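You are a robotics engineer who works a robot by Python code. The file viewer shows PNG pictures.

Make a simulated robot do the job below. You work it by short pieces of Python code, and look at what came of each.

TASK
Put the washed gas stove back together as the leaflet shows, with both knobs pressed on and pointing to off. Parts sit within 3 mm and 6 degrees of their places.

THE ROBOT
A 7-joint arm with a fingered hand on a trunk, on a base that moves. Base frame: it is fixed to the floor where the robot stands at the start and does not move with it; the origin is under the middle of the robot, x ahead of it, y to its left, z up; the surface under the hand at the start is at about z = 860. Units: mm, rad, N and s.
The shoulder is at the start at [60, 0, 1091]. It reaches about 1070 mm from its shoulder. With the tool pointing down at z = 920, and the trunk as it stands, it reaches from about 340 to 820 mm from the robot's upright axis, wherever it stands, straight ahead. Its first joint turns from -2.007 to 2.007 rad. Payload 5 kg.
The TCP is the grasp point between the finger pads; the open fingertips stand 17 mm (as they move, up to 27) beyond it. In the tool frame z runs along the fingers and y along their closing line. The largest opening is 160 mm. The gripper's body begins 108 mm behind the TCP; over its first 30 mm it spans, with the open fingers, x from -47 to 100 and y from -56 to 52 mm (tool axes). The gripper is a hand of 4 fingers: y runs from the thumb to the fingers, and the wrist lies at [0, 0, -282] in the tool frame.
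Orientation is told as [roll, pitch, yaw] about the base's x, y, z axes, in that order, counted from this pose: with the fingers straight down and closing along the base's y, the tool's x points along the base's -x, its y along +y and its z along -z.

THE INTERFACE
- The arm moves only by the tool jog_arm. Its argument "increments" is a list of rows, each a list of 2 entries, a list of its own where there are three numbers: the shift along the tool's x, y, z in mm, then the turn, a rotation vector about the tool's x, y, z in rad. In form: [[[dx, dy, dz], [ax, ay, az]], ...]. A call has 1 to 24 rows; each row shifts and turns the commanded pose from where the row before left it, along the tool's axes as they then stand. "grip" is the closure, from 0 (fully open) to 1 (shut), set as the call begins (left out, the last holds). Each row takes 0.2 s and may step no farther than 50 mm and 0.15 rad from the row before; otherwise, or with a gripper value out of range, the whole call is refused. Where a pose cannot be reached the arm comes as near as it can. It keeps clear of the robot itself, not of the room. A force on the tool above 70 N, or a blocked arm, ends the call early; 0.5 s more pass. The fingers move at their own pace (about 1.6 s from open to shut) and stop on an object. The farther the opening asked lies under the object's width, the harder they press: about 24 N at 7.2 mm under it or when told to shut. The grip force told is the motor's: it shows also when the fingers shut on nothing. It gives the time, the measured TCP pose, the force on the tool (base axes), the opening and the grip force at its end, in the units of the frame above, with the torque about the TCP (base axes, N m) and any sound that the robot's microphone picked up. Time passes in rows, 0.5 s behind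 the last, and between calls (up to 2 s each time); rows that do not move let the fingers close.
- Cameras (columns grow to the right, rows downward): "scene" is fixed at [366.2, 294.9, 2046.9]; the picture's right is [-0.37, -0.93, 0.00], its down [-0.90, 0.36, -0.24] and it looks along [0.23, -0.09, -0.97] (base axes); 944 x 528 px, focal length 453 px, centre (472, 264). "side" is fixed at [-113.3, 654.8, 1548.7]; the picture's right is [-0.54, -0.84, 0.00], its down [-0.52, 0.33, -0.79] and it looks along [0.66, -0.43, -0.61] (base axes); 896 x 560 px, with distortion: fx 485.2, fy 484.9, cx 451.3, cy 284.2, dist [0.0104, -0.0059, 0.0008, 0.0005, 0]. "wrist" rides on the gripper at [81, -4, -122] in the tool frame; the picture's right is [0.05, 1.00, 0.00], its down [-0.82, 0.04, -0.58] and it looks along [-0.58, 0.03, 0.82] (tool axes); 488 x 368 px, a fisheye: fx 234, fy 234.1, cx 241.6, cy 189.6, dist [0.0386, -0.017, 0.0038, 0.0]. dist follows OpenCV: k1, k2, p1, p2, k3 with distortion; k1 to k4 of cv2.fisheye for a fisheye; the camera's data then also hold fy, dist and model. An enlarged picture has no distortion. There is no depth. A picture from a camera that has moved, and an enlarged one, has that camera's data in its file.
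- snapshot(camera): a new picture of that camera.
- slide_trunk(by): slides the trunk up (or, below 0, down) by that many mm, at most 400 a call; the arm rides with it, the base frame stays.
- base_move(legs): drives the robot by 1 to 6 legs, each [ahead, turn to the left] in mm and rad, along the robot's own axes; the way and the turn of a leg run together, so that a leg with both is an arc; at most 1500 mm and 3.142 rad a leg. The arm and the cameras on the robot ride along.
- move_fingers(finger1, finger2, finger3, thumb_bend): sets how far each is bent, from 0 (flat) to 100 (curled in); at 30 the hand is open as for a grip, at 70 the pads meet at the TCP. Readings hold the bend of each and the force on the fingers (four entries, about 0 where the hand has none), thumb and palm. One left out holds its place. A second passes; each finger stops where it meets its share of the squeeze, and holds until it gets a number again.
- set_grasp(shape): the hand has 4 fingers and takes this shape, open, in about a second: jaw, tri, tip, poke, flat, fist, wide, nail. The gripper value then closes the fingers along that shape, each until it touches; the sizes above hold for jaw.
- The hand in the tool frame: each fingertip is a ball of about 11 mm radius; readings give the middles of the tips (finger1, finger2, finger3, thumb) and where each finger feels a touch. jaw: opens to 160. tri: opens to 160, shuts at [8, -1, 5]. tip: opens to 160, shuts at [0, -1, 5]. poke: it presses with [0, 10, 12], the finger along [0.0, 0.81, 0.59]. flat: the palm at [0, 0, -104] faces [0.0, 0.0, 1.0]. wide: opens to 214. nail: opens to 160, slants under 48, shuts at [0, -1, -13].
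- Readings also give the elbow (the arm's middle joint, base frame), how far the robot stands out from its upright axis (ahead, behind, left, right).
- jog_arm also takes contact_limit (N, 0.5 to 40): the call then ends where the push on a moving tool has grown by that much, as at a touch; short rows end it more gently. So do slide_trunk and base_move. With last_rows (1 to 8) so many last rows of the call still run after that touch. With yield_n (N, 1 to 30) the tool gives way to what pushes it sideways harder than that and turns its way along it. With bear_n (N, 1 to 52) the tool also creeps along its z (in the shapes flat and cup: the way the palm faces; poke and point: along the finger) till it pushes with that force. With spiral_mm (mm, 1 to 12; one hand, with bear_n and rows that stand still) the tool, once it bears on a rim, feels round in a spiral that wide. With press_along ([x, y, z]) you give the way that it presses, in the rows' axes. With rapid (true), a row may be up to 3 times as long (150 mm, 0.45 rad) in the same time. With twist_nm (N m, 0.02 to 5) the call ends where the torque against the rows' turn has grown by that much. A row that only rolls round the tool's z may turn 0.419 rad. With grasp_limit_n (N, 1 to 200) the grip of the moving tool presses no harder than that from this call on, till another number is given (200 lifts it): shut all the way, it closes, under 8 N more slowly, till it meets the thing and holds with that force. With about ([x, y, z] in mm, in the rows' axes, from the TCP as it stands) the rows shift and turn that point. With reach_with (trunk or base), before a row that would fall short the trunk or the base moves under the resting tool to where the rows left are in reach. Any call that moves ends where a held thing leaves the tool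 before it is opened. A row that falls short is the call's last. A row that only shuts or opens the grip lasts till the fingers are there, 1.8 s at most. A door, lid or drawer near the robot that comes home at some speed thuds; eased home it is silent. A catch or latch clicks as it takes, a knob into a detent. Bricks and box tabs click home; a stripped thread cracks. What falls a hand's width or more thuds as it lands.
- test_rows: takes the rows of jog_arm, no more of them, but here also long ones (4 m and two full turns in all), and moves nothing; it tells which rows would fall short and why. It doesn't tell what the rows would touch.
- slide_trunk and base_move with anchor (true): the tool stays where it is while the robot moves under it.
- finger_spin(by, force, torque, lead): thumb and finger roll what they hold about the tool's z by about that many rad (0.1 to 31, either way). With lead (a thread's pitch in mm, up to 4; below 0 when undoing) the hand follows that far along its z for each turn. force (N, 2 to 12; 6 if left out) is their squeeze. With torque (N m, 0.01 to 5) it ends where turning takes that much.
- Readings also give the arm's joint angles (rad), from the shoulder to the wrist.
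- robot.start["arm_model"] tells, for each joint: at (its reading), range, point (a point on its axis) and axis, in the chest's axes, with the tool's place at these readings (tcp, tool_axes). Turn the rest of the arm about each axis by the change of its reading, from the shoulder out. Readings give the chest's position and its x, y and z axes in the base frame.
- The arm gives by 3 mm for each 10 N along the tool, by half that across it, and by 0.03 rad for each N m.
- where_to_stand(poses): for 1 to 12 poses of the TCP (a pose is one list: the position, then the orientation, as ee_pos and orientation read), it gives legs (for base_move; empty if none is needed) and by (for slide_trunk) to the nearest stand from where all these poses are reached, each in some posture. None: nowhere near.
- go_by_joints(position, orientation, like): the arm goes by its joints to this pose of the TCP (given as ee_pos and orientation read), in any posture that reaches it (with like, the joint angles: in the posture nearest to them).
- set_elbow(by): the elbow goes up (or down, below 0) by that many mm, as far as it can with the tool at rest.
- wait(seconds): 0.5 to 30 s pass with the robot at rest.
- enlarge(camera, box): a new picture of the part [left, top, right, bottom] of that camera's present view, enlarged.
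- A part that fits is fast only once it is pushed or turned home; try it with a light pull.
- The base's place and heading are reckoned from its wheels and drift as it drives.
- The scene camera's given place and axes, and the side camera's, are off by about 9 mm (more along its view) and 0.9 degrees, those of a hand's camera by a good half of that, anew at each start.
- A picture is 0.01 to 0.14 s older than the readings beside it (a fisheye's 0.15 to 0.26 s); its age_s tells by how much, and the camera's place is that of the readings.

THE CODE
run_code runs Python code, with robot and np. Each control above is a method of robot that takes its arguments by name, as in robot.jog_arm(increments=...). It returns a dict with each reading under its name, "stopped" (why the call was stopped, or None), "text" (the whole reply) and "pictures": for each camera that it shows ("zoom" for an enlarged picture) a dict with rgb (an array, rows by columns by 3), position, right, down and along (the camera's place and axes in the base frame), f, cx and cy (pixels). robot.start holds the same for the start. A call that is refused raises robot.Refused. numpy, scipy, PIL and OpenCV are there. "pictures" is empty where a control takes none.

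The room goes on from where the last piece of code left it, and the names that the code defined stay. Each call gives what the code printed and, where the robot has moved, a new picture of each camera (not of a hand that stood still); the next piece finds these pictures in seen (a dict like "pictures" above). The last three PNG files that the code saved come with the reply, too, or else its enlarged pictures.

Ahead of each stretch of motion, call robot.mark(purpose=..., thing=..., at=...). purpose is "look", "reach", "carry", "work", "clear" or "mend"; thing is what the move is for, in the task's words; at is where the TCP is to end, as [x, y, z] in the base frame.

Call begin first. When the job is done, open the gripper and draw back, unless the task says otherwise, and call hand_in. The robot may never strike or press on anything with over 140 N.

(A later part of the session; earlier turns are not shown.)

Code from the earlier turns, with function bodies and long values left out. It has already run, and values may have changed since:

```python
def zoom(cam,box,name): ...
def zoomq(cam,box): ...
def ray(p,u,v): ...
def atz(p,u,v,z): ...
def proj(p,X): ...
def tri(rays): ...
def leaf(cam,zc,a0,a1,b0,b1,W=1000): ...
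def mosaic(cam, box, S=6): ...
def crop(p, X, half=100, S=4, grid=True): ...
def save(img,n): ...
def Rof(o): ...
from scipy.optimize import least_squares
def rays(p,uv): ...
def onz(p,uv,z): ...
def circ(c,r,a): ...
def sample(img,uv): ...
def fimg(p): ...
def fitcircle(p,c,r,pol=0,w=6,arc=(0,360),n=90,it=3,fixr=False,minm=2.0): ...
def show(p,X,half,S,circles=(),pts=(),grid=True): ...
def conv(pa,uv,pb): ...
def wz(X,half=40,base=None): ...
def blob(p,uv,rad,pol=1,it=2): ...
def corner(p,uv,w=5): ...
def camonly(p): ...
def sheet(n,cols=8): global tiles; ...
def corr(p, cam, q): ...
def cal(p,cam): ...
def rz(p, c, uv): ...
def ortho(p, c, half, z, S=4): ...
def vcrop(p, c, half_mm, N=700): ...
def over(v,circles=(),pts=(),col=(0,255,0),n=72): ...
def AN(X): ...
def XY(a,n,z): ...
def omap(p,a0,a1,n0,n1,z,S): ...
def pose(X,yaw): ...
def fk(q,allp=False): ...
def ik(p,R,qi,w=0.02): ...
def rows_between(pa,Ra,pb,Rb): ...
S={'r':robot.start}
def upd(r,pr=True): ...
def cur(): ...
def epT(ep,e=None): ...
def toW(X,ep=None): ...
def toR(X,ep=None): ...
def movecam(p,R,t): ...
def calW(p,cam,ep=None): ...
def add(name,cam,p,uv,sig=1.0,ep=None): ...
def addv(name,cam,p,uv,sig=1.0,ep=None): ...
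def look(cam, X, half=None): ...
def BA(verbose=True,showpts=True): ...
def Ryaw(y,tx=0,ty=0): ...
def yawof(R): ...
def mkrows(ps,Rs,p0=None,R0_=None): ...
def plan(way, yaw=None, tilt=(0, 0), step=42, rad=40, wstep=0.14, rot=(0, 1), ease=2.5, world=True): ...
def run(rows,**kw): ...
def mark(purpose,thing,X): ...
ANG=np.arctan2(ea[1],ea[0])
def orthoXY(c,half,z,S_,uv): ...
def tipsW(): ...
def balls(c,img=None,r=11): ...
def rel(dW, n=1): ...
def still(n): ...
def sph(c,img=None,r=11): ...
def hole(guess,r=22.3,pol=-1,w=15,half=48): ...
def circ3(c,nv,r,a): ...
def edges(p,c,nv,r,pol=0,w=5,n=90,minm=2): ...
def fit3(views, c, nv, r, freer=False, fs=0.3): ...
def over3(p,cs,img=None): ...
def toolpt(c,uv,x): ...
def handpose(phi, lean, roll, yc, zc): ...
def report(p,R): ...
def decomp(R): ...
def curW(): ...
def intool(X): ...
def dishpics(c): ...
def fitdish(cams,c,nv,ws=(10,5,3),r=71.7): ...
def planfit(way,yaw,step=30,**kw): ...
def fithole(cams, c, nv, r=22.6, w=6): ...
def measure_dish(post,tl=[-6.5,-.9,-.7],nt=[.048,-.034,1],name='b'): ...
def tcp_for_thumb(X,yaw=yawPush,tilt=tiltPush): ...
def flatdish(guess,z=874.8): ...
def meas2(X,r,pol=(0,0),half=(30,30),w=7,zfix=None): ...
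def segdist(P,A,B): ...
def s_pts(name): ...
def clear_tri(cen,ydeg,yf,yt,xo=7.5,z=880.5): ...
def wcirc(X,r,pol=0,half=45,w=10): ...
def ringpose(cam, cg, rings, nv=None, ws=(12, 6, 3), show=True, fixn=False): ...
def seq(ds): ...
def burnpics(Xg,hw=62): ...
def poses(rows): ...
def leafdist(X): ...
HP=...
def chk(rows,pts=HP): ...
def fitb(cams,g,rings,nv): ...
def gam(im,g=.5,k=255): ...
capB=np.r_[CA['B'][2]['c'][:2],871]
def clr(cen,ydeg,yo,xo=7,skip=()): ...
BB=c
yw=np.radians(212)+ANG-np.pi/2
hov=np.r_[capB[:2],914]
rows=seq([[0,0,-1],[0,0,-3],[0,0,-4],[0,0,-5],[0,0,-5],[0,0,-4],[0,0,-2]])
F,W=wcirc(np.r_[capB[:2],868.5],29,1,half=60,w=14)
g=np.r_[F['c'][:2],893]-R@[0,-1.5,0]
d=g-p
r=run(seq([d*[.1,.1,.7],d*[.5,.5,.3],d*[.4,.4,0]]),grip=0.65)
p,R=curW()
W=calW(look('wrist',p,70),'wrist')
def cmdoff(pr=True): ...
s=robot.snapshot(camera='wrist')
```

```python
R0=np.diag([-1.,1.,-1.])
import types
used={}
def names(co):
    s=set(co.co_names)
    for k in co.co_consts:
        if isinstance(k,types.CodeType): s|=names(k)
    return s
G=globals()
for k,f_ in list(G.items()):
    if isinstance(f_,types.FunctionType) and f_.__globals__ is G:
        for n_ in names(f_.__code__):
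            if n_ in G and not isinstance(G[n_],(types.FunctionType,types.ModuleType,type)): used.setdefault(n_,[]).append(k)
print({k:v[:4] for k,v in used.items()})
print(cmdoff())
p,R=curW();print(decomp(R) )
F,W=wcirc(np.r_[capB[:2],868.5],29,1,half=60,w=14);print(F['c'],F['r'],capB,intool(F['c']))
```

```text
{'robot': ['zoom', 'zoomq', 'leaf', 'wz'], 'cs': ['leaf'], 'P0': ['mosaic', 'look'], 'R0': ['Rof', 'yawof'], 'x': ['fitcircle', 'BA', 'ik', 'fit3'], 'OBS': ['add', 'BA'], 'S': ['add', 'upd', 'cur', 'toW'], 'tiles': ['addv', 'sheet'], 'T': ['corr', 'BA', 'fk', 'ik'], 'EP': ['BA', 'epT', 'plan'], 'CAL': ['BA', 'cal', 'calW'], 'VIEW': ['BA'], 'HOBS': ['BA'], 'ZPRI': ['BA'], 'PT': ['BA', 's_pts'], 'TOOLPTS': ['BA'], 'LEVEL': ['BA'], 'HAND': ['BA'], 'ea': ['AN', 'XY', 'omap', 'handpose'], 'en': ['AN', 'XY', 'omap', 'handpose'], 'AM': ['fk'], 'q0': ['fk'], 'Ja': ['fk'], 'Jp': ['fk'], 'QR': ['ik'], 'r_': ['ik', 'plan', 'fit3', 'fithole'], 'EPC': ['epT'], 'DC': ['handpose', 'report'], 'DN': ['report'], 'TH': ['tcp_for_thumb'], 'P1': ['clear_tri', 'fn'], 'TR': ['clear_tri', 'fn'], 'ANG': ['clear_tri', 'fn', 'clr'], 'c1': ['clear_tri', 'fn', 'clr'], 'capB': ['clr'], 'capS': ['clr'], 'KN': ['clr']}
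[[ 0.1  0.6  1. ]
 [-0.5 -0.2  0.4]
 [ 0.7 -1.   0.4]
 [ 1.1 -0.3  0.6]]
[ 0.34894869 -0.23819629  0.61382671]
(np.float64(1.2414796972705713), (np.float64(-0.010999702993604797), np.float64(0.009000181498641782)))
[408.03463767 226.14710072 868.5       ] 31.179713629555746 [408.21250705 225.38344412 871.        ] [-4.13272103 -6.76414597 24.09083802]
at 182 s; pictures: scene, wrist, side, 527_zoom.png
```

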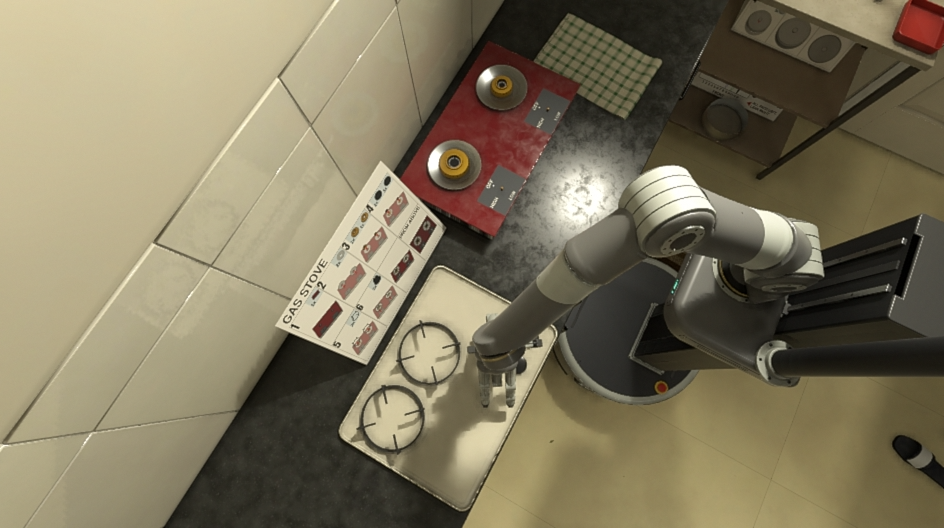

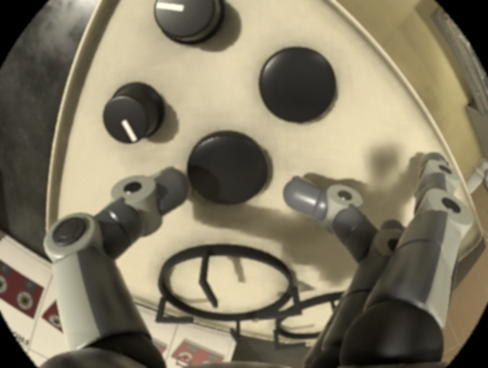

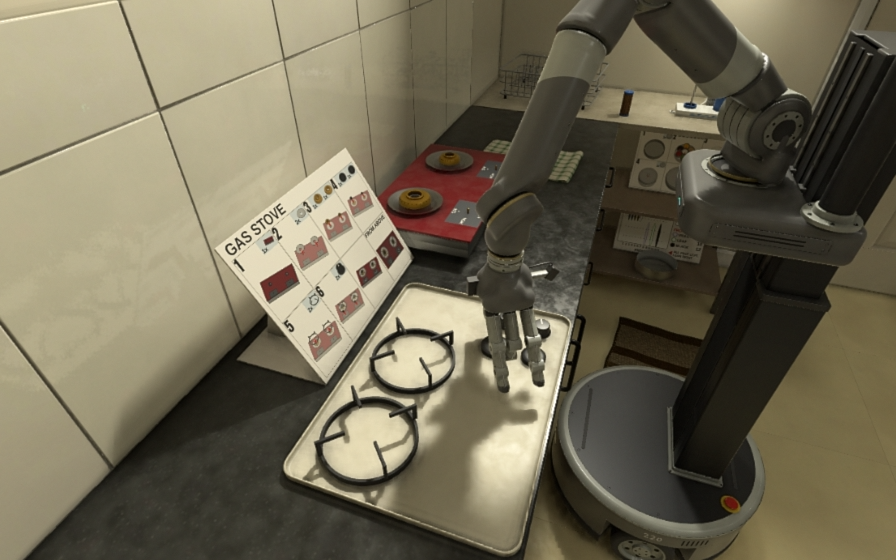

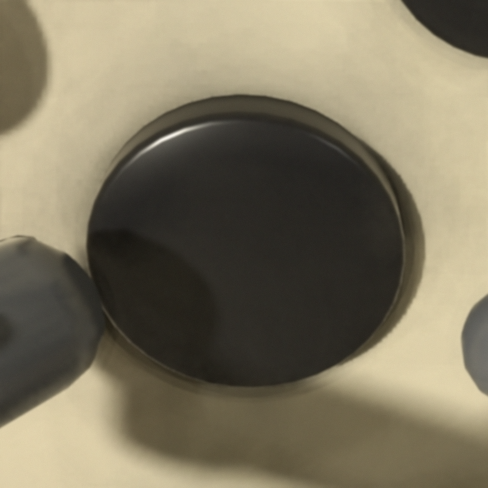

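```python
S['yaw']=1.23
cm=np.array([407.9,225.9,873.3])
yw=1.2415;Rg=Ryaw(yw,0.03,0)
g=cm-Rg@[0,-2.3,-2]
rows=plan([np.r_[g[:2],883]],yw,tilt=(0.03,0),step=4,ease=1)
pp,RR=S['aim']
for dz in (3,3,2,2,1.5,1.5,1.5):
    rows.append([[float(x) for x in RR.T@[0,0,-dz]],[0.,0.,0.]]);pp=pp-[0,0,dz]
S['aim']=(pp,RR)
r=run(rows,contact_limit=2.5)
def tw():
    p,R=curW();print('touchW',[None if t is None else (p+R@t).round(1).tolist() for t in S['r'].get('touch',[])],'tipsW',tipsW().round(1).tolist())
tw();print(intool(cm))
p,R=curW();W=calW(look('wrist',cm,70),'wrist');save(gam(W['rgb'],.6),'a')
```

```text
stopped: stopped in row 11: the force on the tool changed by as much as was asked; the commanded pose now lies on the row's line, as far along as the tool got | pos [417.9, 237.4, 870.6] ori [-0.03, 0.004, 1.23] F [0.7, -0.3, 0.6] T [-0.03, -0.05, -0.03] w 55.6 gf 0.0
  world [406.7 227.3 870.6] aim err [0.9 0.7 2.1] tips [[29.8, 124.8, -15.1], [0.4, 38.1, -5.6], [-30.4, 125.0, -15.4], [-0.5, -40.8, -8.2]] ff [0.0, 0.1, 0.1, 0.1, 1.4, 0.0]
   touch [None, None, None, [0.2, -32.2, -1.5]]
   joints allow a turn about the tool's z of [5.585, -2.094]
   stopped in row 11 the force on the tool changed by as much as was asked; the commanded pose now lies on the row's line, as far along as the tool got
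touchW [None, None, None, [437.0, 216.7, 873.1]] tipsW [[278.6, 239.6, 882.1], [370.4, 239.3, 875.1], [297.9, 296.7, 882.1], [445.2, 214.7, 880.0]]
[ 0.95664117 -1.68464984 -2.6468541 ]
at 185 s; pictures: scene, wrist, side, a.png
```

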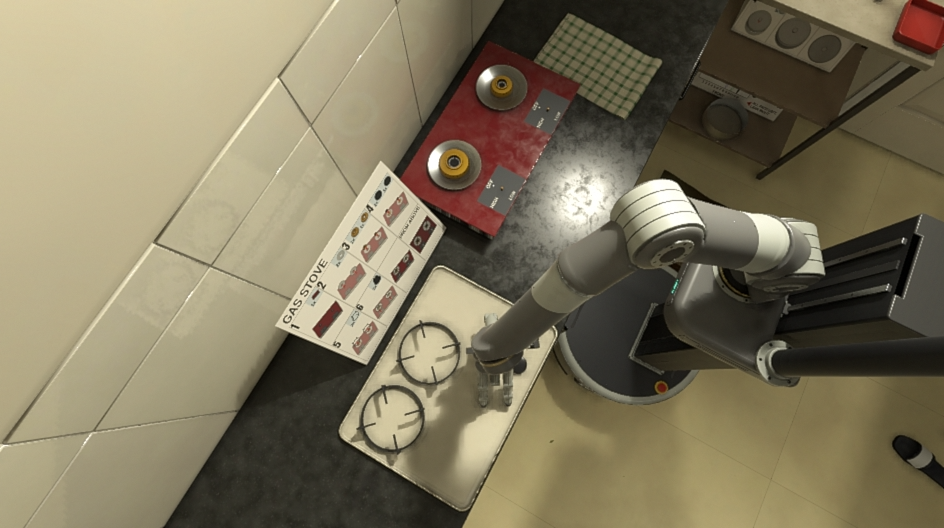

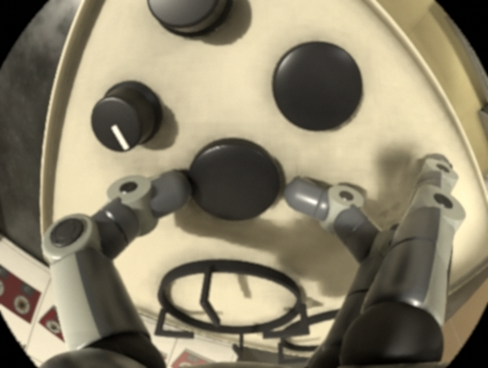

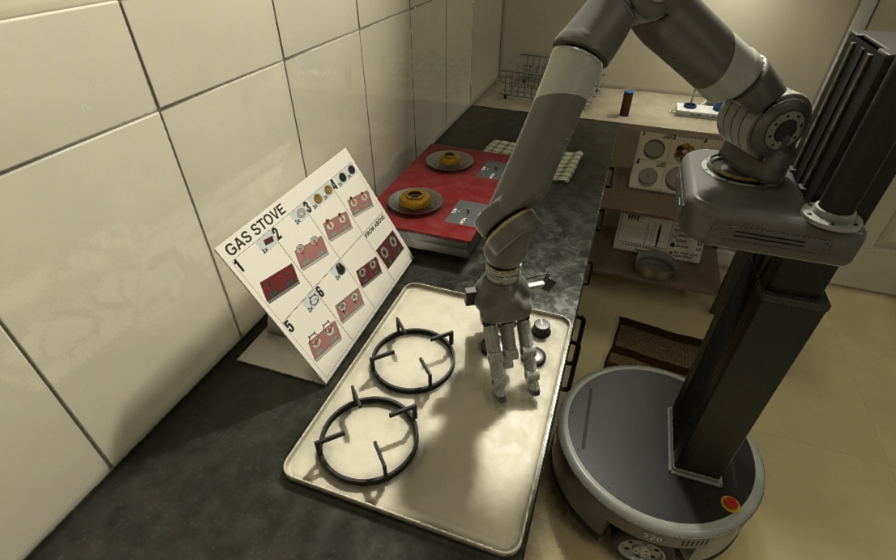

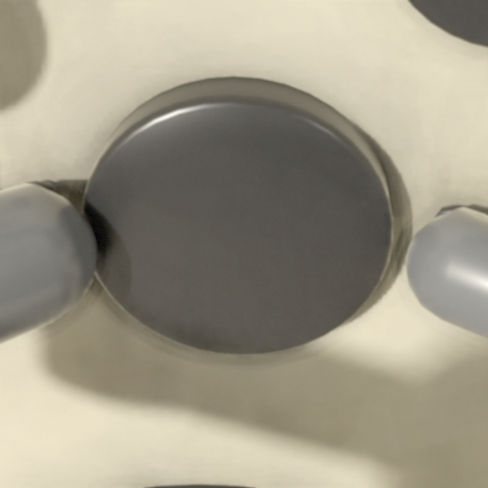

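```python
rows=[[[0.,-1.2,0.],[-0.012,0.,0.]],[[0.,-0.8,0.],[-0.012,0.,0.]],[[0.,0.,0.],[0.,0.,0.]],[[0.,0.,0.],[0.,0.,0.]],[[0.,0.,0.],[0.,0.,0.]]]
S['aim']=cur()
r=run(rows,bear_n=5,about=[0,32,6]);tw()
```

```text
stopped: None | pos [419.3, 235.7, 870.7] ori [-0.009, 0.0, 1.23] F [0.6, 1.5, 5.4] T [-0.04, -0.01, 0.02] w 55.8 gf 0.0
  world [408.1 225.6 870.7] aim err [ 1.4 -1.7  0.1] tips [[29.8, 124.8, -15.1], [0.4, 38.1, -5.6], [-30.4, 125.0, -15.4], [-0.2, -40.3, -8.0]] ff [0.0, 2.0, 0.0, 0.0, 3.2, 0.0]
   mean force [0.12, 0.66, 4.54]
   touch [None, [1.2, 34.9, 5.6], None, [1.0, -35.6, 5.1]]
   joints allow a turn about the tool's z of [5.76, -2.094]
touchW [None, [374.7, 235.8, 864.8], None, [441.5, 213.2, 865.9]] tipsW [[280.3, 237.8, 884.7], [371.9, 237.6, 876.0], [299.5, 294.9, 885.0], [446.2, 212.8, 879.1]]
at 186 s; pictures: scene, wrist, side
```

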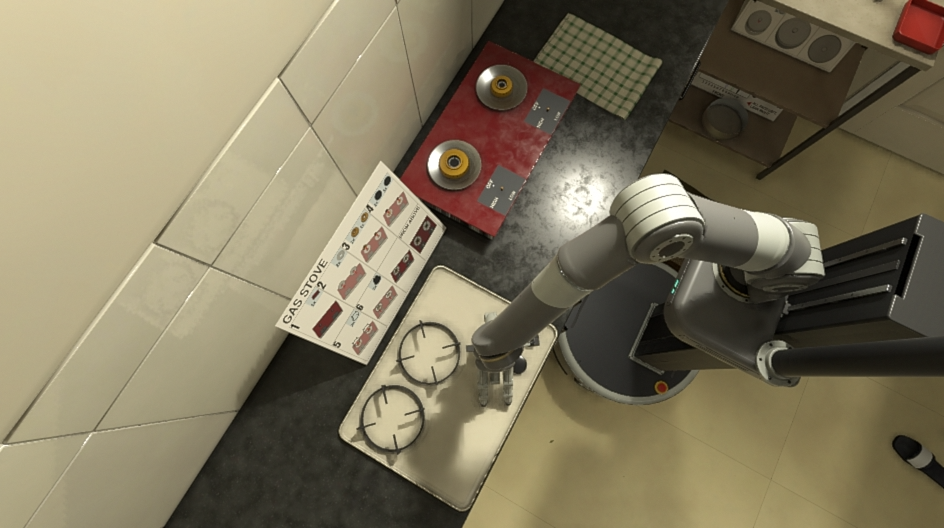

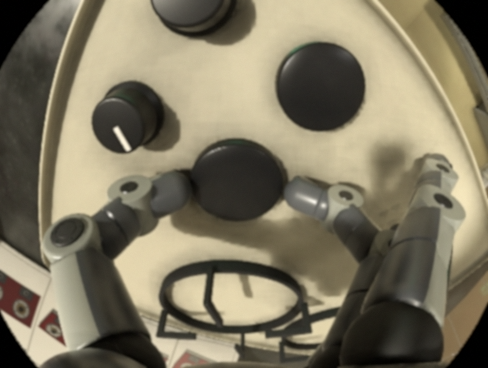

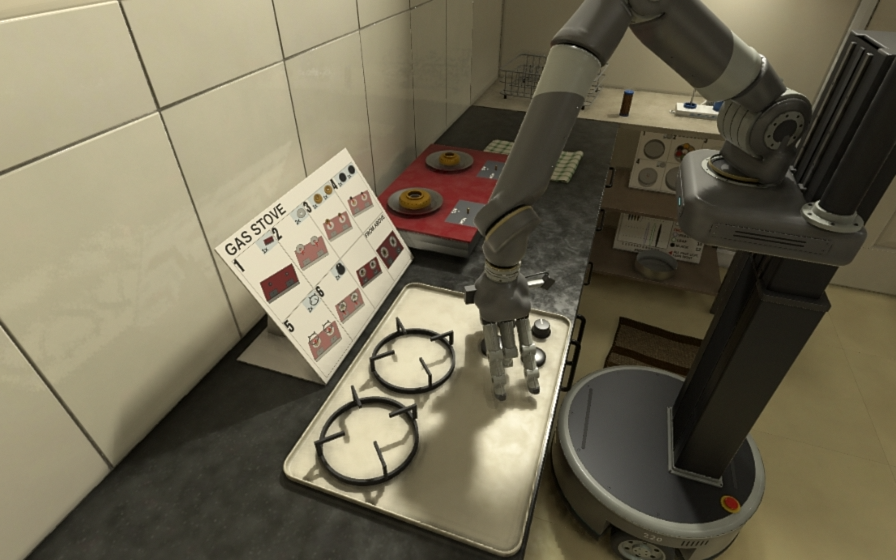

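```python
r=run(still(7),grip=1.0,grasp_limit_n=10,bear_n=5);tw()
p,R=curW();Wa=calW(look('wrist',cm,70),'wrist');save(gam(Wa['rgb'],.6),'a')
```

```text
stopped: None | pos [419.3, 236.7, 867.8] ori [-0.004, 0.001, 1.23] F [-0.7, -0.7, 4.6] T [0.04, 0.14, -0.02] w 49.5 gf 4.2
  world [408.1 226.6 867.8] aim err [ 0.   1.  -2.9] tips [[30.4, 114.4, -5.5], [0.2, 34.0, -11.1], [-30.9, 114.8, -6.3], [0.5, -38.7, -10.5]] ff [1.0, 4.0, 0.4, 0.1, 4.9, 0.0]
   mean force [-0.24, -0.27, 3.47]
   touch [[30.3, 114.2, 2.8], [0.0, 27.7, -5.0], [-30.1, 114.6, 2.6], [0.1, -30.2, -5.4]]
   joints allow a turn about the tool's z of [5.76, -2.094]
touchW [[290.2, 234.9, 864.6], [381.9, 235.6, 872.7], [309.4, 292.2, 864.7], [436.6, 216.8, 873.3]] tipsW [[290.0, 234.9, 872.9], [375.8, 237.5, 878.8], [309.4, 293.0, 873.6], [444.5, 213.7, 878.5]]
at 188 s; pictures: scene, wrist, side, a.png
```

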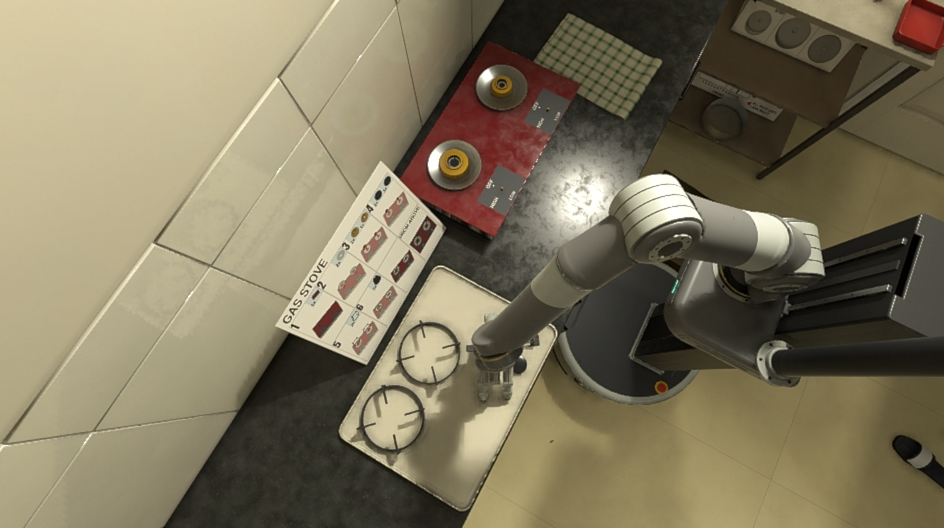

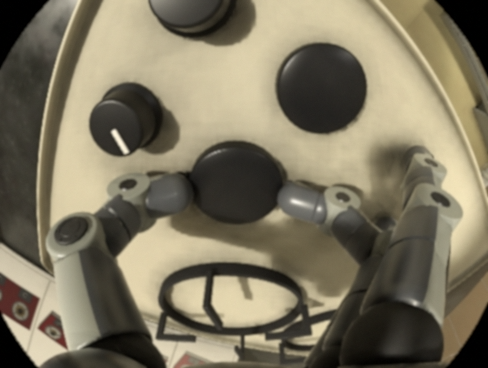

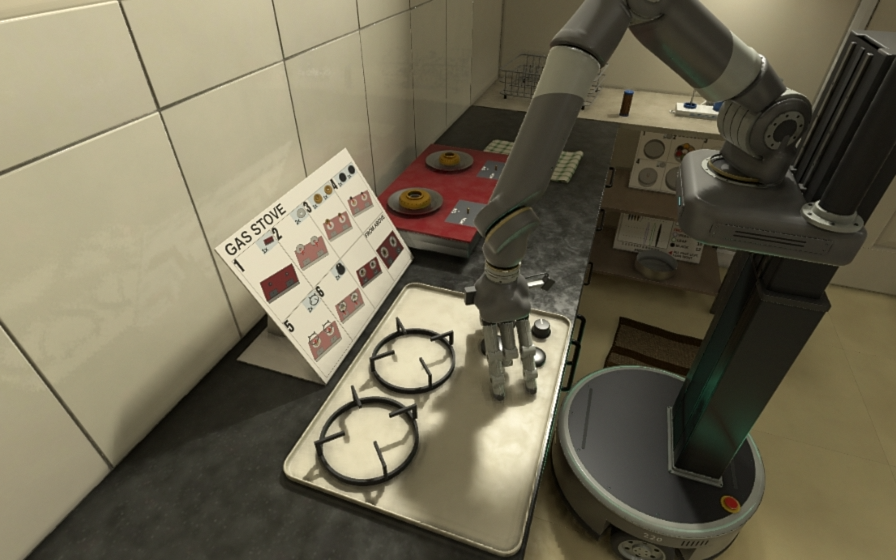

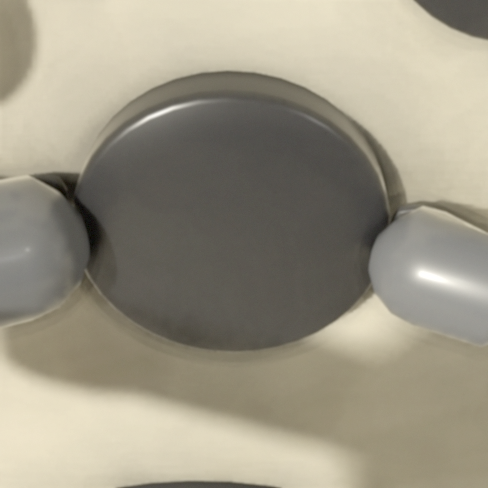

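```python
mark('carry','big burner cap',BB+[0,0,5])
r=run(seq([[0,0,.5]]*7));tw()
p,R=curW();Wb=calW(look('wrist',cm,70),'wrist');save(np.hstack([gam(Wa['rgb'],.6),gam(Wb['rgb'],.6)]),'a')
```

```text
stopped: None | pos [418.1, 235.8, 870.5] ori [-0.005, 0.004, 1.23] F [-1.3, 1.0, 2.2] T [0.04, 0.25, -0.04] w 47.1 gf 10.0
  world [406.9 225.7 870.5] aim err [-1.2 -0.9 -0.8] tips [[29.4, 109.3, -3.1], [0.1, 31.9, -12.8], [-30.2, 112.4, -4.3], [-0.3, -37.9, -12.0]] ff [2.2, 6.5, 0.0, 0.0, 6.2, 0.0]
   touch [[29.5, 109.4, 5.3], [-3.0, 25.7, -2.1], None, [2.4, -30.7, 0.2]]
   joints allow a turn about the tool's z of [5.76, -2.094]
touchW [[293.9, 233.1, 864.8], [383.5, 236.9, 872.5], None, [435.2, 213.5, 870.5]] tipsW [[294.0, 233.3, 873.2], [376.6, 236.0, 883.1], [310.3, 290.7, 874.1], [442.8, 213.8, 882.7]]
at 190 s; pictures: scene, wrist, side, a.png
```

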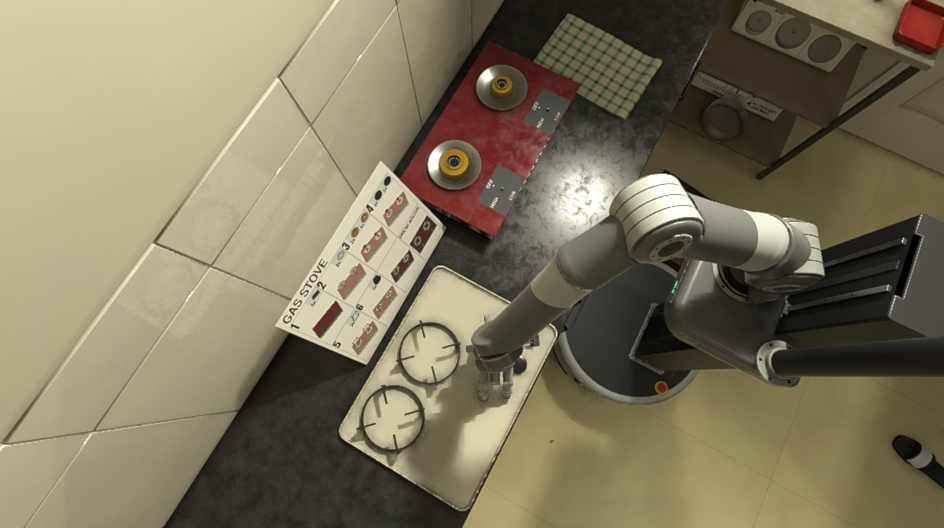

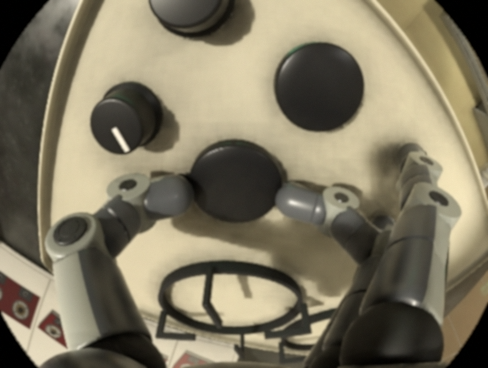

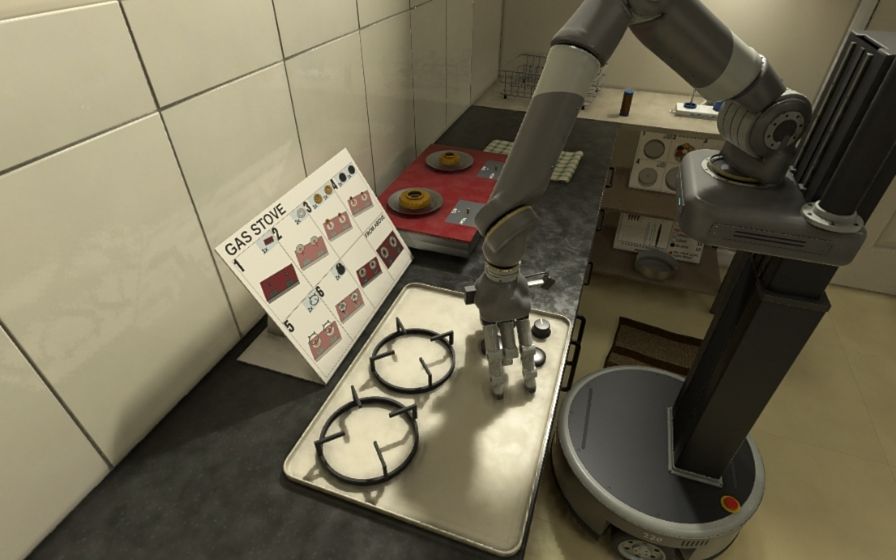

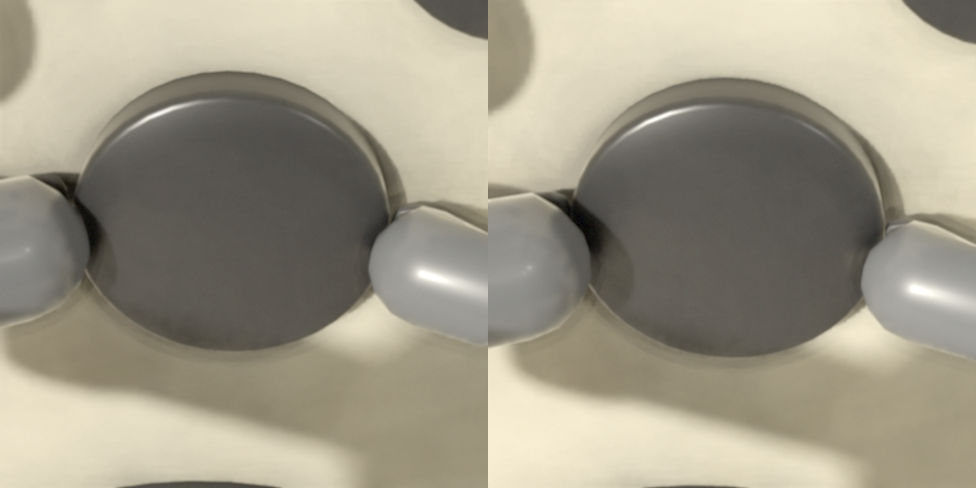

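```python
mark('reach','big burner cap',np.r_[cm[:2],867])
r=run(still(8),bear_n=12);tw()
p,R=curW();Wa=calW(look('wrist',cm,70),'wrist');save(gam(Wa['rgb'],.6),'a')
```

```text
stopped: None | pos [417.2, 237.2, 869.2] ori [0.014, -0.002, 1.231] F [-3.0, 0.1, 10.4] T [0.15, 0.52, 0.05] w 47.2 gf 10.1
  world [406.  227.1 869.2] aim err [-0.9  1.4 -1.3] tips [[29.9, 105.9, 0.1], [-0.2, 31.7, -13.0], [-29.6, 105.8, -1.3], [-0.3, -37.9, -12.0]] ff [3.6, 9.3, 3.1, 0.1, 12.9, 0.1]
   mean force [-2.65, -0.32, 10.66]
   touch [[30.5, 106.2, 7.5], [1.4, 26.3, -2.0], [-29.9, 106.2, 7.6], [2.8, -30.4, -0.2]]
   joints allow a turn about the tool's z of [5.585, -2.094]
touchW [[295.5, 232.5, 863.1], [380.7, 234.2, 871.6], [315.0, 289.7, 863.1], [433.9, 214.7, 869.0]] tipsW [[296.1, 232.9, 870.5], [376.2, 237.4, 882.6], [315.4, 289.2, 872.0], [442.1, 215.1, 880.7]]
at 192 s; pictures: scene, wrist, side, a.png
```

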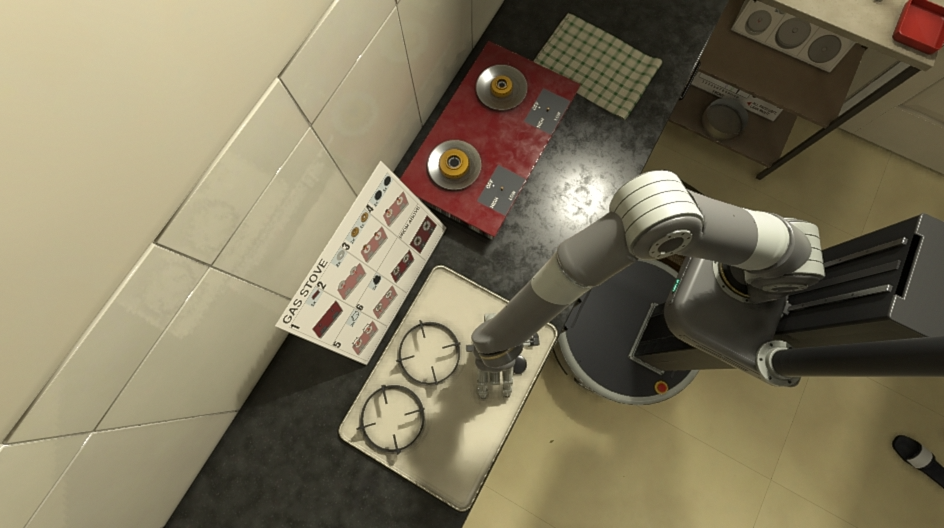

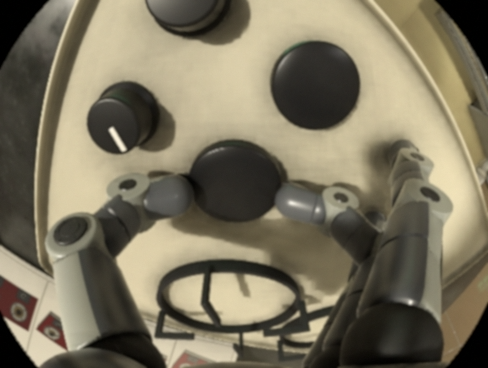

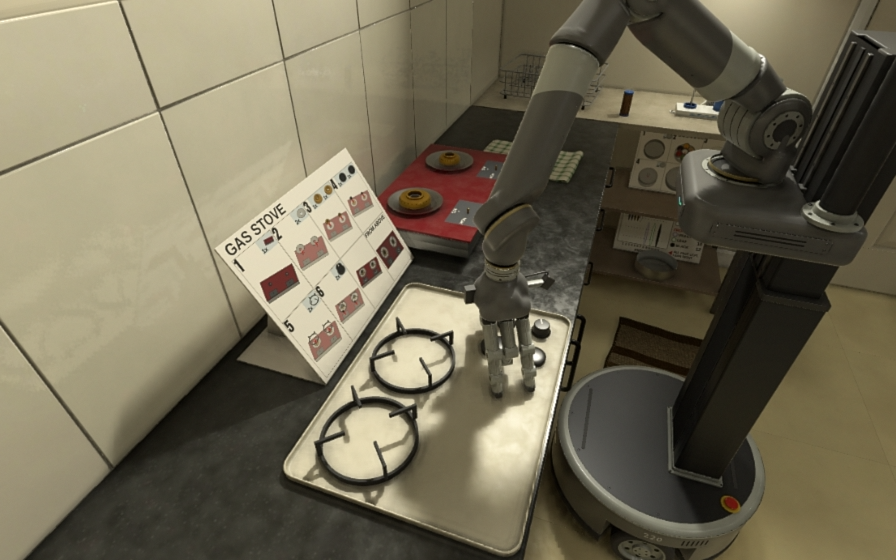

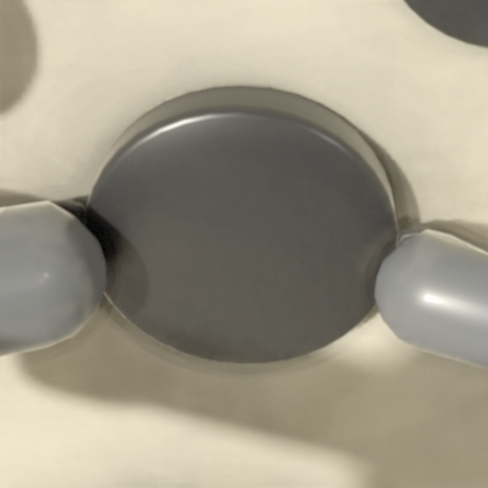

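```python
mark('carry','big burner cap',BB+[0,0,5])
r=run(seq([[0,0,2],[0,0,3],[0,0,4],[0,0,5],[0,0,4],[0,0,2]]));tw()
p,R=curW();Wb=calW(look('wrist',p+R@[0,-2,-4],70),'wrist');save(np.hstack([gam(Wa['rgb'],.6),gam(Wb['rgb'],.6)]),'a')
```

```text
stopped: None | pos [418.2, 236.2, 884.8] ori [-0.003, 0.0, 1.231] F [0.4, 0.6, -1.0] T [-0.01, 0.02, 0.0] w 47.1 gf 10.1
  world [407.  226.1 884.8] aim err [ 1.  -1.  -4.4] tips [[30.1, 96.5, 4.2], [-0.2, 31.7, -13.0], [-29.7, 98.2, 3.3], [-0.3, -38.8, -11.9]] ff [0.1, 8.2, 0.0, 0.0, 8.5, 0.0]
   touch [None, [0.4, 24.6, -2.9], None, [3.0, -30.9, 0.2]]
   joints allow a turn about the tool's z of [5.76, -2.094]
touchW [None, [383.6, 233.7, 887.6], None, [435.3, 213.3, 884.7]] tipsW [[306.0, 228.7, 880.3], [377.0, 236.5, 897.7], [323.6, 285.9, 881.2], [443.8, 213.9, 896.8]]
at 194 s; pictures: scene, wrist, side, a.png
```

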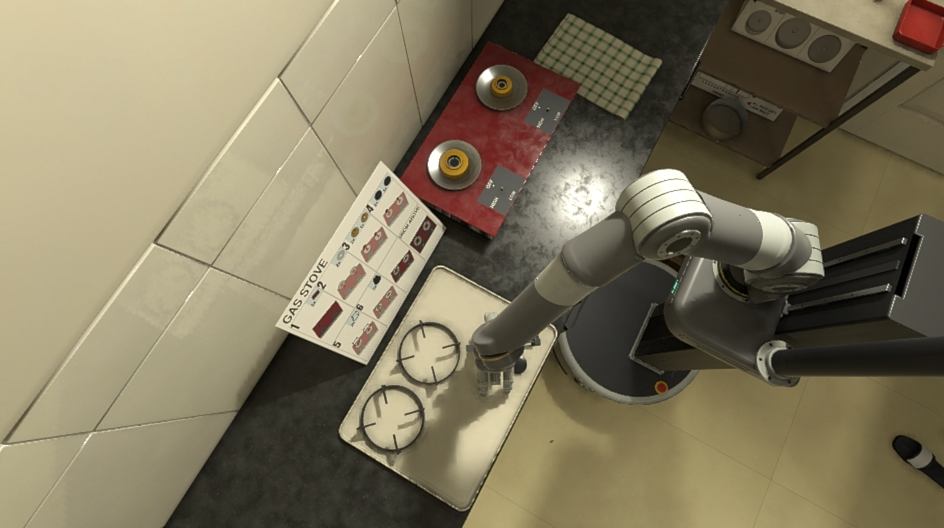

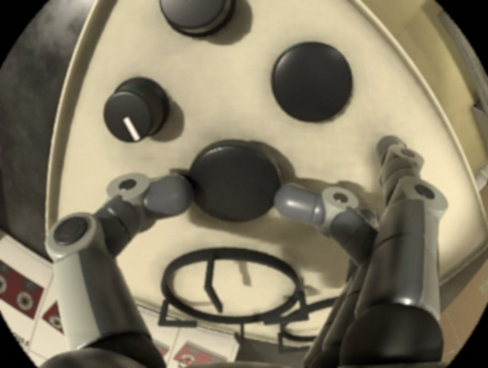

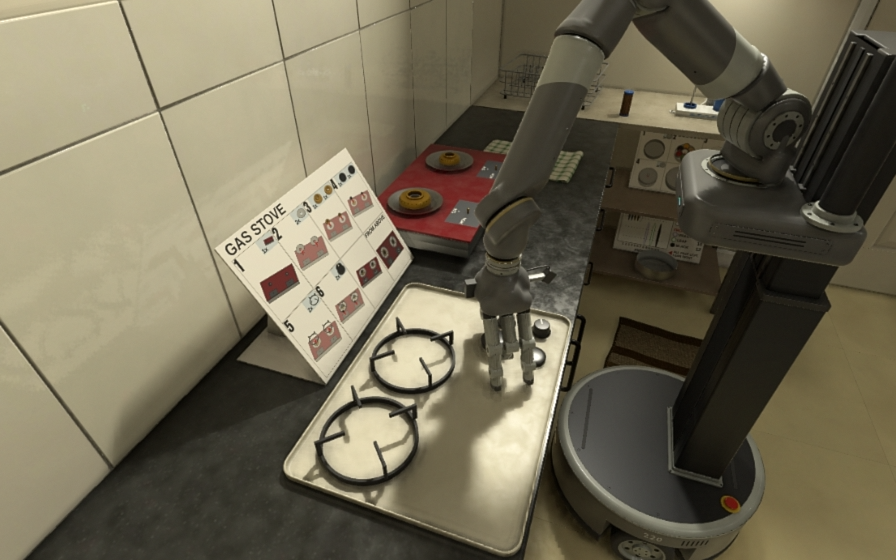

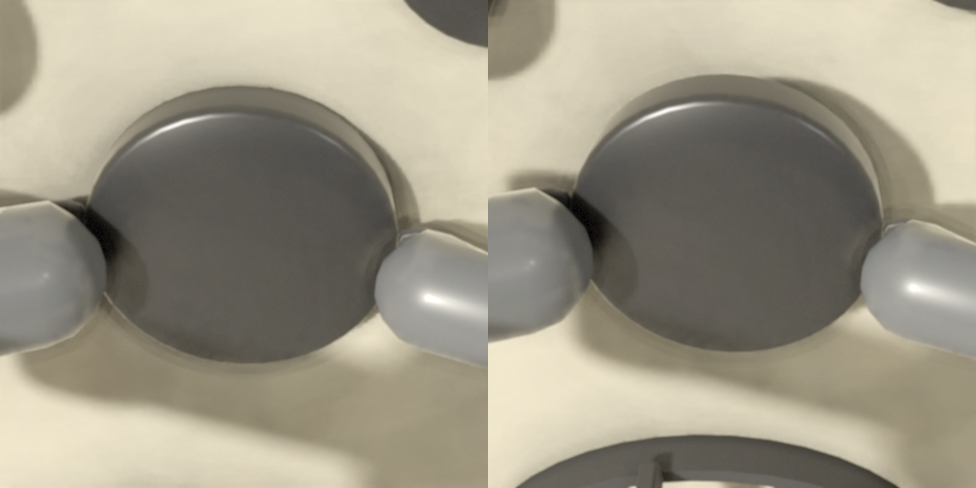

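```python
p,R=curW(); hc=np.array([1.0,-2.8,5.9]); yw=-0.68
goal=BB+[0,0,6]-Ryaw(yw)@hc
way=[p+[0,0,70],XY(390,650,990),np.r_[goal[:2],990],goal]
rows=planfit(way,yw,step=29,rad=70,rot=(.1,.92),ease=4)
HP2=np.vstack([HP,[[30,135,-15],[30,105,15],[-30,105,15]]])
chk(rows,HP2)
P_=poses(rows);print([(AN(q[0]).round().astype(int).tolist(),round(q[0][2])) for q in P_])
r=run(rows);tw()
p,R=curW();Xg=p+R@[1,-2.8,-2]
W,Sd,Sc=burnpics(Xg,70)
for i,cam in enumerate((W,Sd,Sc)): save(over3({**cam,'rgb':gam(cam['rgb'],.6)},[(p+R@hc,-R[:,2],28.7),(BB-[0,0,5],[0,0,1],38)]),'a%d'%i)
```

```text
rows 24 step 29.0
leaflet 15.4 wall 22.4
[([80, 459], 891), ([80, 459], 904), ([82, 460], 922), ([93, 467], 943), ([114, 480], 956), ([138, 495], 961), ([162, 509], 964), ([186, 524], 967), ([210, 539], 970), ([234, 554], 972), ([258, 569], 975), ([282, 583], 978), ([306, 598], 980), ([330, 613], 983), ([353, 629], 986), ([374, 647], 988), ([393, 668], 989), ([410, 690], 990), ([425, 715], 990), ([438, 740], 990), ([450, 762], 988), ([458, 778], 983), ([462, 784], 974), ([462, 784], 967)]
stopped: None | pos [911.1, 136.4, 969.2] ori [-0.004, -0.006, -0.692] F [-0.8, 0.1, -1.1] T [0.01, -0.03, -0.01] w 47.1 gf 9.9
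  world [901.  132.  969.2] aim err [ 0.5 -0.9  1.8] tips [[30.0, 95.3, 4.4], [-0.2, 31.7, -13.0], [-29.7, 94.5, 4.1], [-0.3, -38.8, -11.9]] ff [0.1, 8.0, 0.1, 0.1, 8.2, 0.0]
   touch [None, [1.1, 24.6, -2.9], None, [2.7, -31.3, 0.4]]
   joints allow a turn about the tool's z of [4.363, -2.618]
touchW [None, [915.6, 151.8, 972.0], None, [879.2, 109.4, 968.9]] tipsW [[937.7, 224.9, 964.2], [921.1, 156.6, 982.1], [983.6, 186.7, 964.9], [876.8, 101.7, 981.3]]
at 199 s; pictures: scene, wrist, side, a0.png, a1.png, a2.png
```

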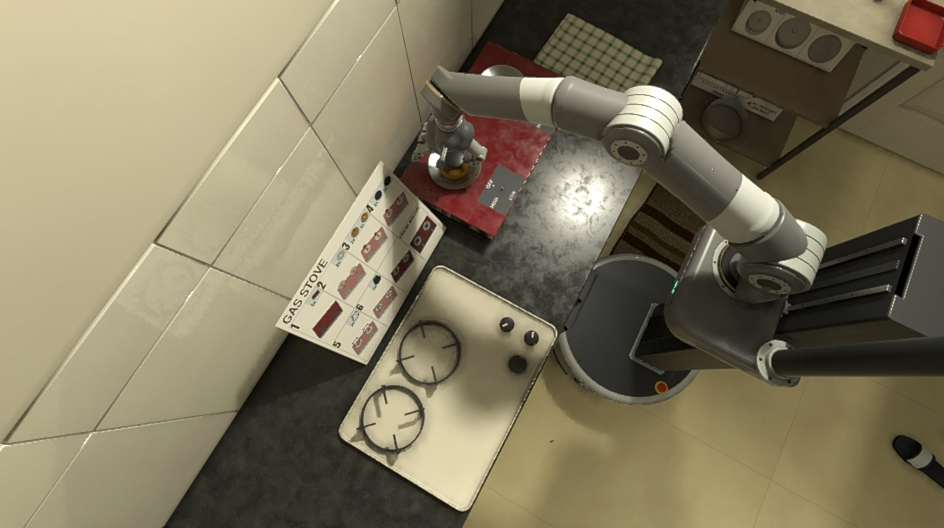

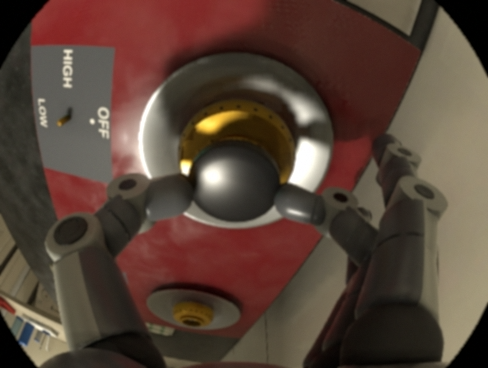

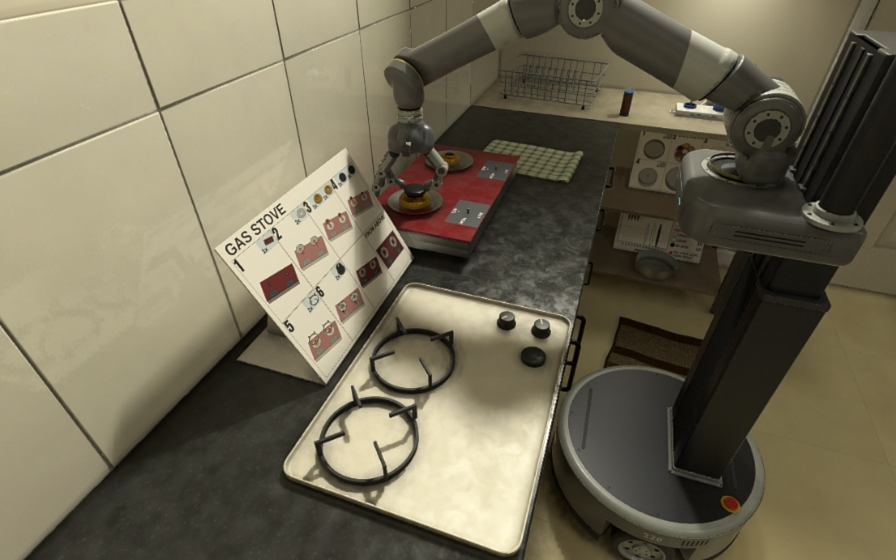

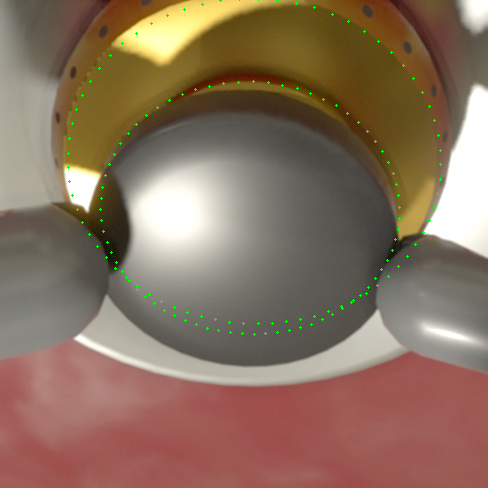

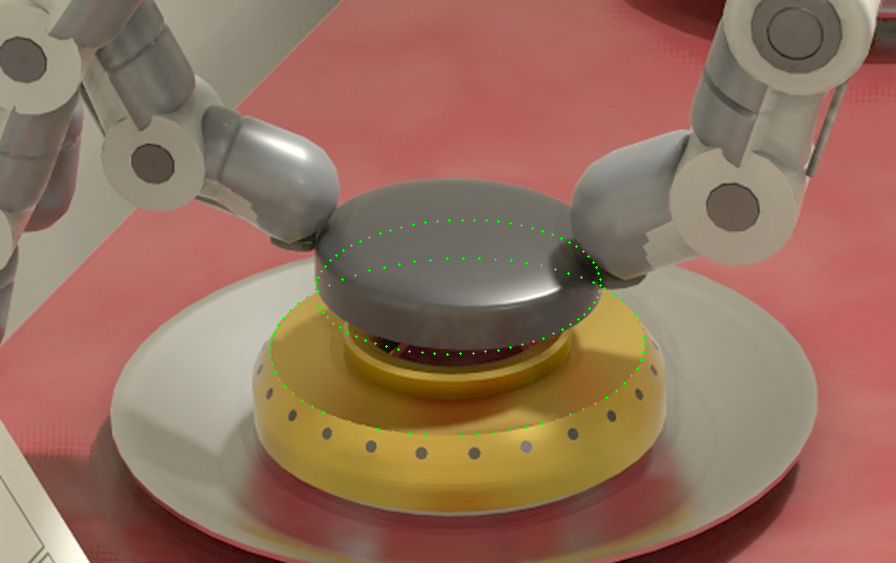

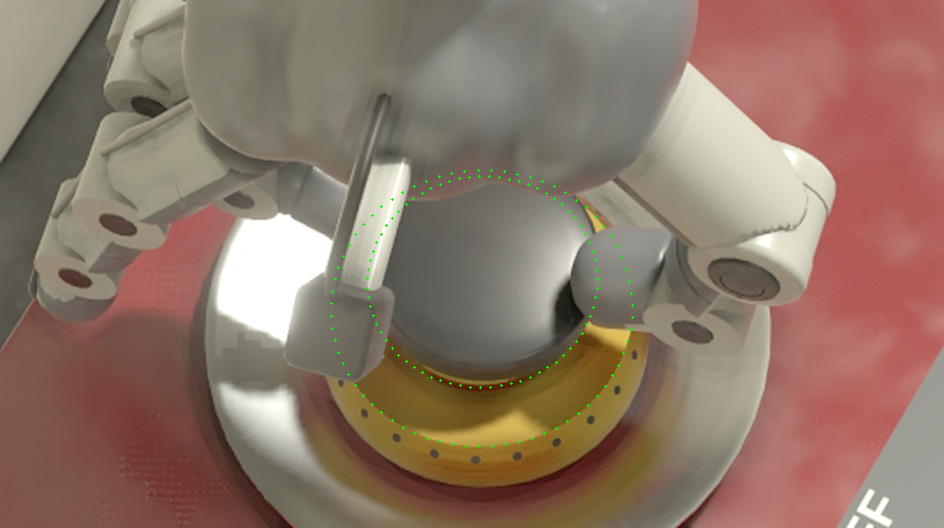

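```python
def arcfit(cams,c,nv,r,halfang=70,ws=(8,4,3),pol=None,freez=True,show=True):
    c=np.array(c,float);nv=np.array(nv,float)
    for w_ in ws:
        V=[]
        for i,P in enumerate(cams):
            e=edges(P,c,nv,r,0 if pol is None else pol[i],w=w_,n=180)
            o,d=rays(P,e);X=o+d*(((c-o)@nv)/(d@nv))[:,None]
            u=(P['position']-c);u=u-nv*(u@nv);u/=np.linalg.norm(u)
            ok=((X-c)@u)/r>np.cos(np.radians(halfang));V.append((P,e[ok]))
        def f(q):
            cc=np.r_[q[:2],q[2] if freez else c[2]];out=[]
            for P,e in V:
                o,d=rays(P,e);X=o+d*(((cc-o)@nv)/(d@nv))[:,None];out.append(np.linalg.norm(X-cc,axis=1)-r)
            return np.concatenate(out)
        s=least_squares(f,c,loss='cauchy',f_scale=.2);c=np.r_[s.x[:2],s.x[2] if freez else c[2]]
    if show:
        ims=[]
        for P,e in V:
            im=over3({**P,'rgb':gam(P['rgb'],.6)},[(c,nv,r)])
            for q in e: im[int(q[1]),int(q[0])]=(255,0,0)
            ims.append(im[im.shape[0]//2-244:im.shape[0]//2+244,max(0,im.shape[1]//2-244):im.shape[1]//2+244])
        save(np.hstack(ims),'a')
    print('arc',c.round(2),'e',np.median(np.abs(s.fun)).round(2),'tool',intool(c).round(1));return c
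cc=arcfit((Sd,Sc),p+R@[-0.4,-2.8,5.9],-R[:,2],28.7,halfang=65);print(cc-BB)
cw=arcfit((W,),np.r_[cc],-R[:,2],28.7,halfang=60,freez=False,ws=(12,6,3),show=False)
bw=arcfit((W,),BB-[0,0,5],[0,0,1.],38,halfang=70,freez=False,ws=(10,5,3),show=False);print('wrist',cw-bw)
```

```text
arc [897.62 128.22 963.95] e 0.27 tool [ 0.3 -5.1  5.3]
[-0.37651709 -3.16308615  8.40233296]
arc [898.51 128.64 963.95] e 0.11 tool [-0.1 -4.2  5.3]
arc [896.7  131.16 950.54] e 0.05 tool [ 2.9 -3.3 18.7]
wrist [ 1.80787319 -2.51940927 13.40233296]
at 199 s; pictures: a.png
```

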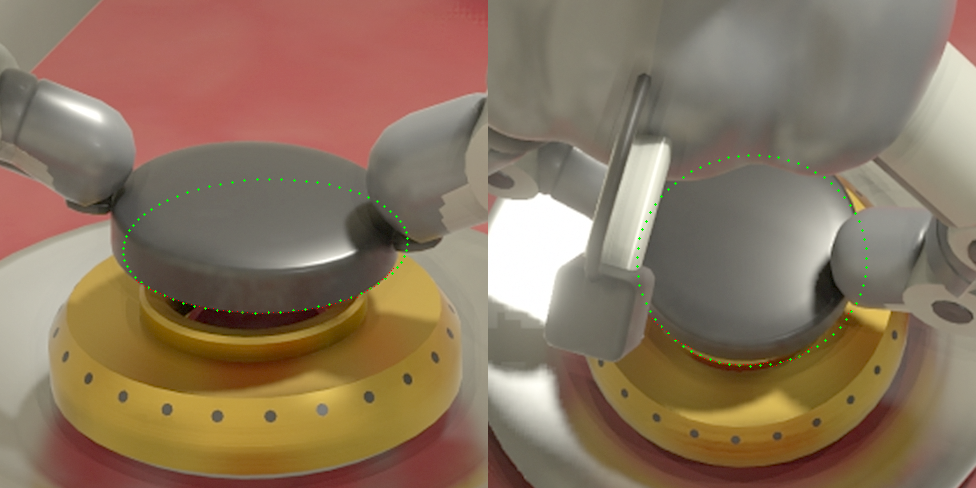

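```python
rows=seq([[-1.0,1.0,-1.5],[-.5,.6,-2],[0,0,-2.5],[0,0,-2],[0,0,-2],[0,0,-2],[0,0,-1.5],[0,0,-1.5]])
r=run(rows,contact_limit=3);tw()
p,R=curW();Xg=p+R@[0,-2.8,-2]
W,Sd,Sc=burnpics(Xg,70)
for i,cam in enumerate((W,Sd,Sc)): save(over3({**cam,'rgb':gam(cam['rgb'],.6)},[(BB-[0,0,5],[0,0,1],28.7),(BB-[0,0,5],[0,0,1],38)]),'a%d'%i)
print(p+R@[-.4,-2.8,5.6]-BB)
```

```text
stopped: stopped in row 8: the force on the tool changed by as much as was asked; the commanded pose now lies on the row's line, as far along as the tool got | pos [909.8, 137.9, 957.4] ori [-0.003, -0.005, -0.689] F [0.3, -1.1, 0.6] T [-0.03, 0.04, -0.01] w 47.1 gf 9.3
  world [899.7 133.5 957.4] aim err [ 0.2 -0.1  3.2] tips [[30.0, 95.3, 4.4], [-0.2, 31.7, -13.0], [-29.7, 94.5, 4.1], [-0.3, -38.8, -11.9]] ff [0.1, 8.5, 0.0, 0.0, 9.0, 0.0]
   touch [None, [0.3, 24.7, -3.0], None, [2.0, -31.0, -0.3]]
   joints allow a turn about the tool's z of [4.363, -2.618]
   stopped in row 8 the force on the tool changed by as much as was asked; the commanded pose now lies on the row's line, as far along as the tool got
touchW [None, [914.9, 152.9, 960.3], None, [878.7, 110.6, 957.8]] tipsW [[936.1, 226.5, 952.6], [919.7, 158.1, 970.3], [982.1, 188.5, 953.2], [875.6, 103.1, 969.4]]
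[ 0.27390221 -0.35035194 -3.73443181]
at 201 s; pictures: scene, wrist, side, a0.png, a1.png, a2.png
```

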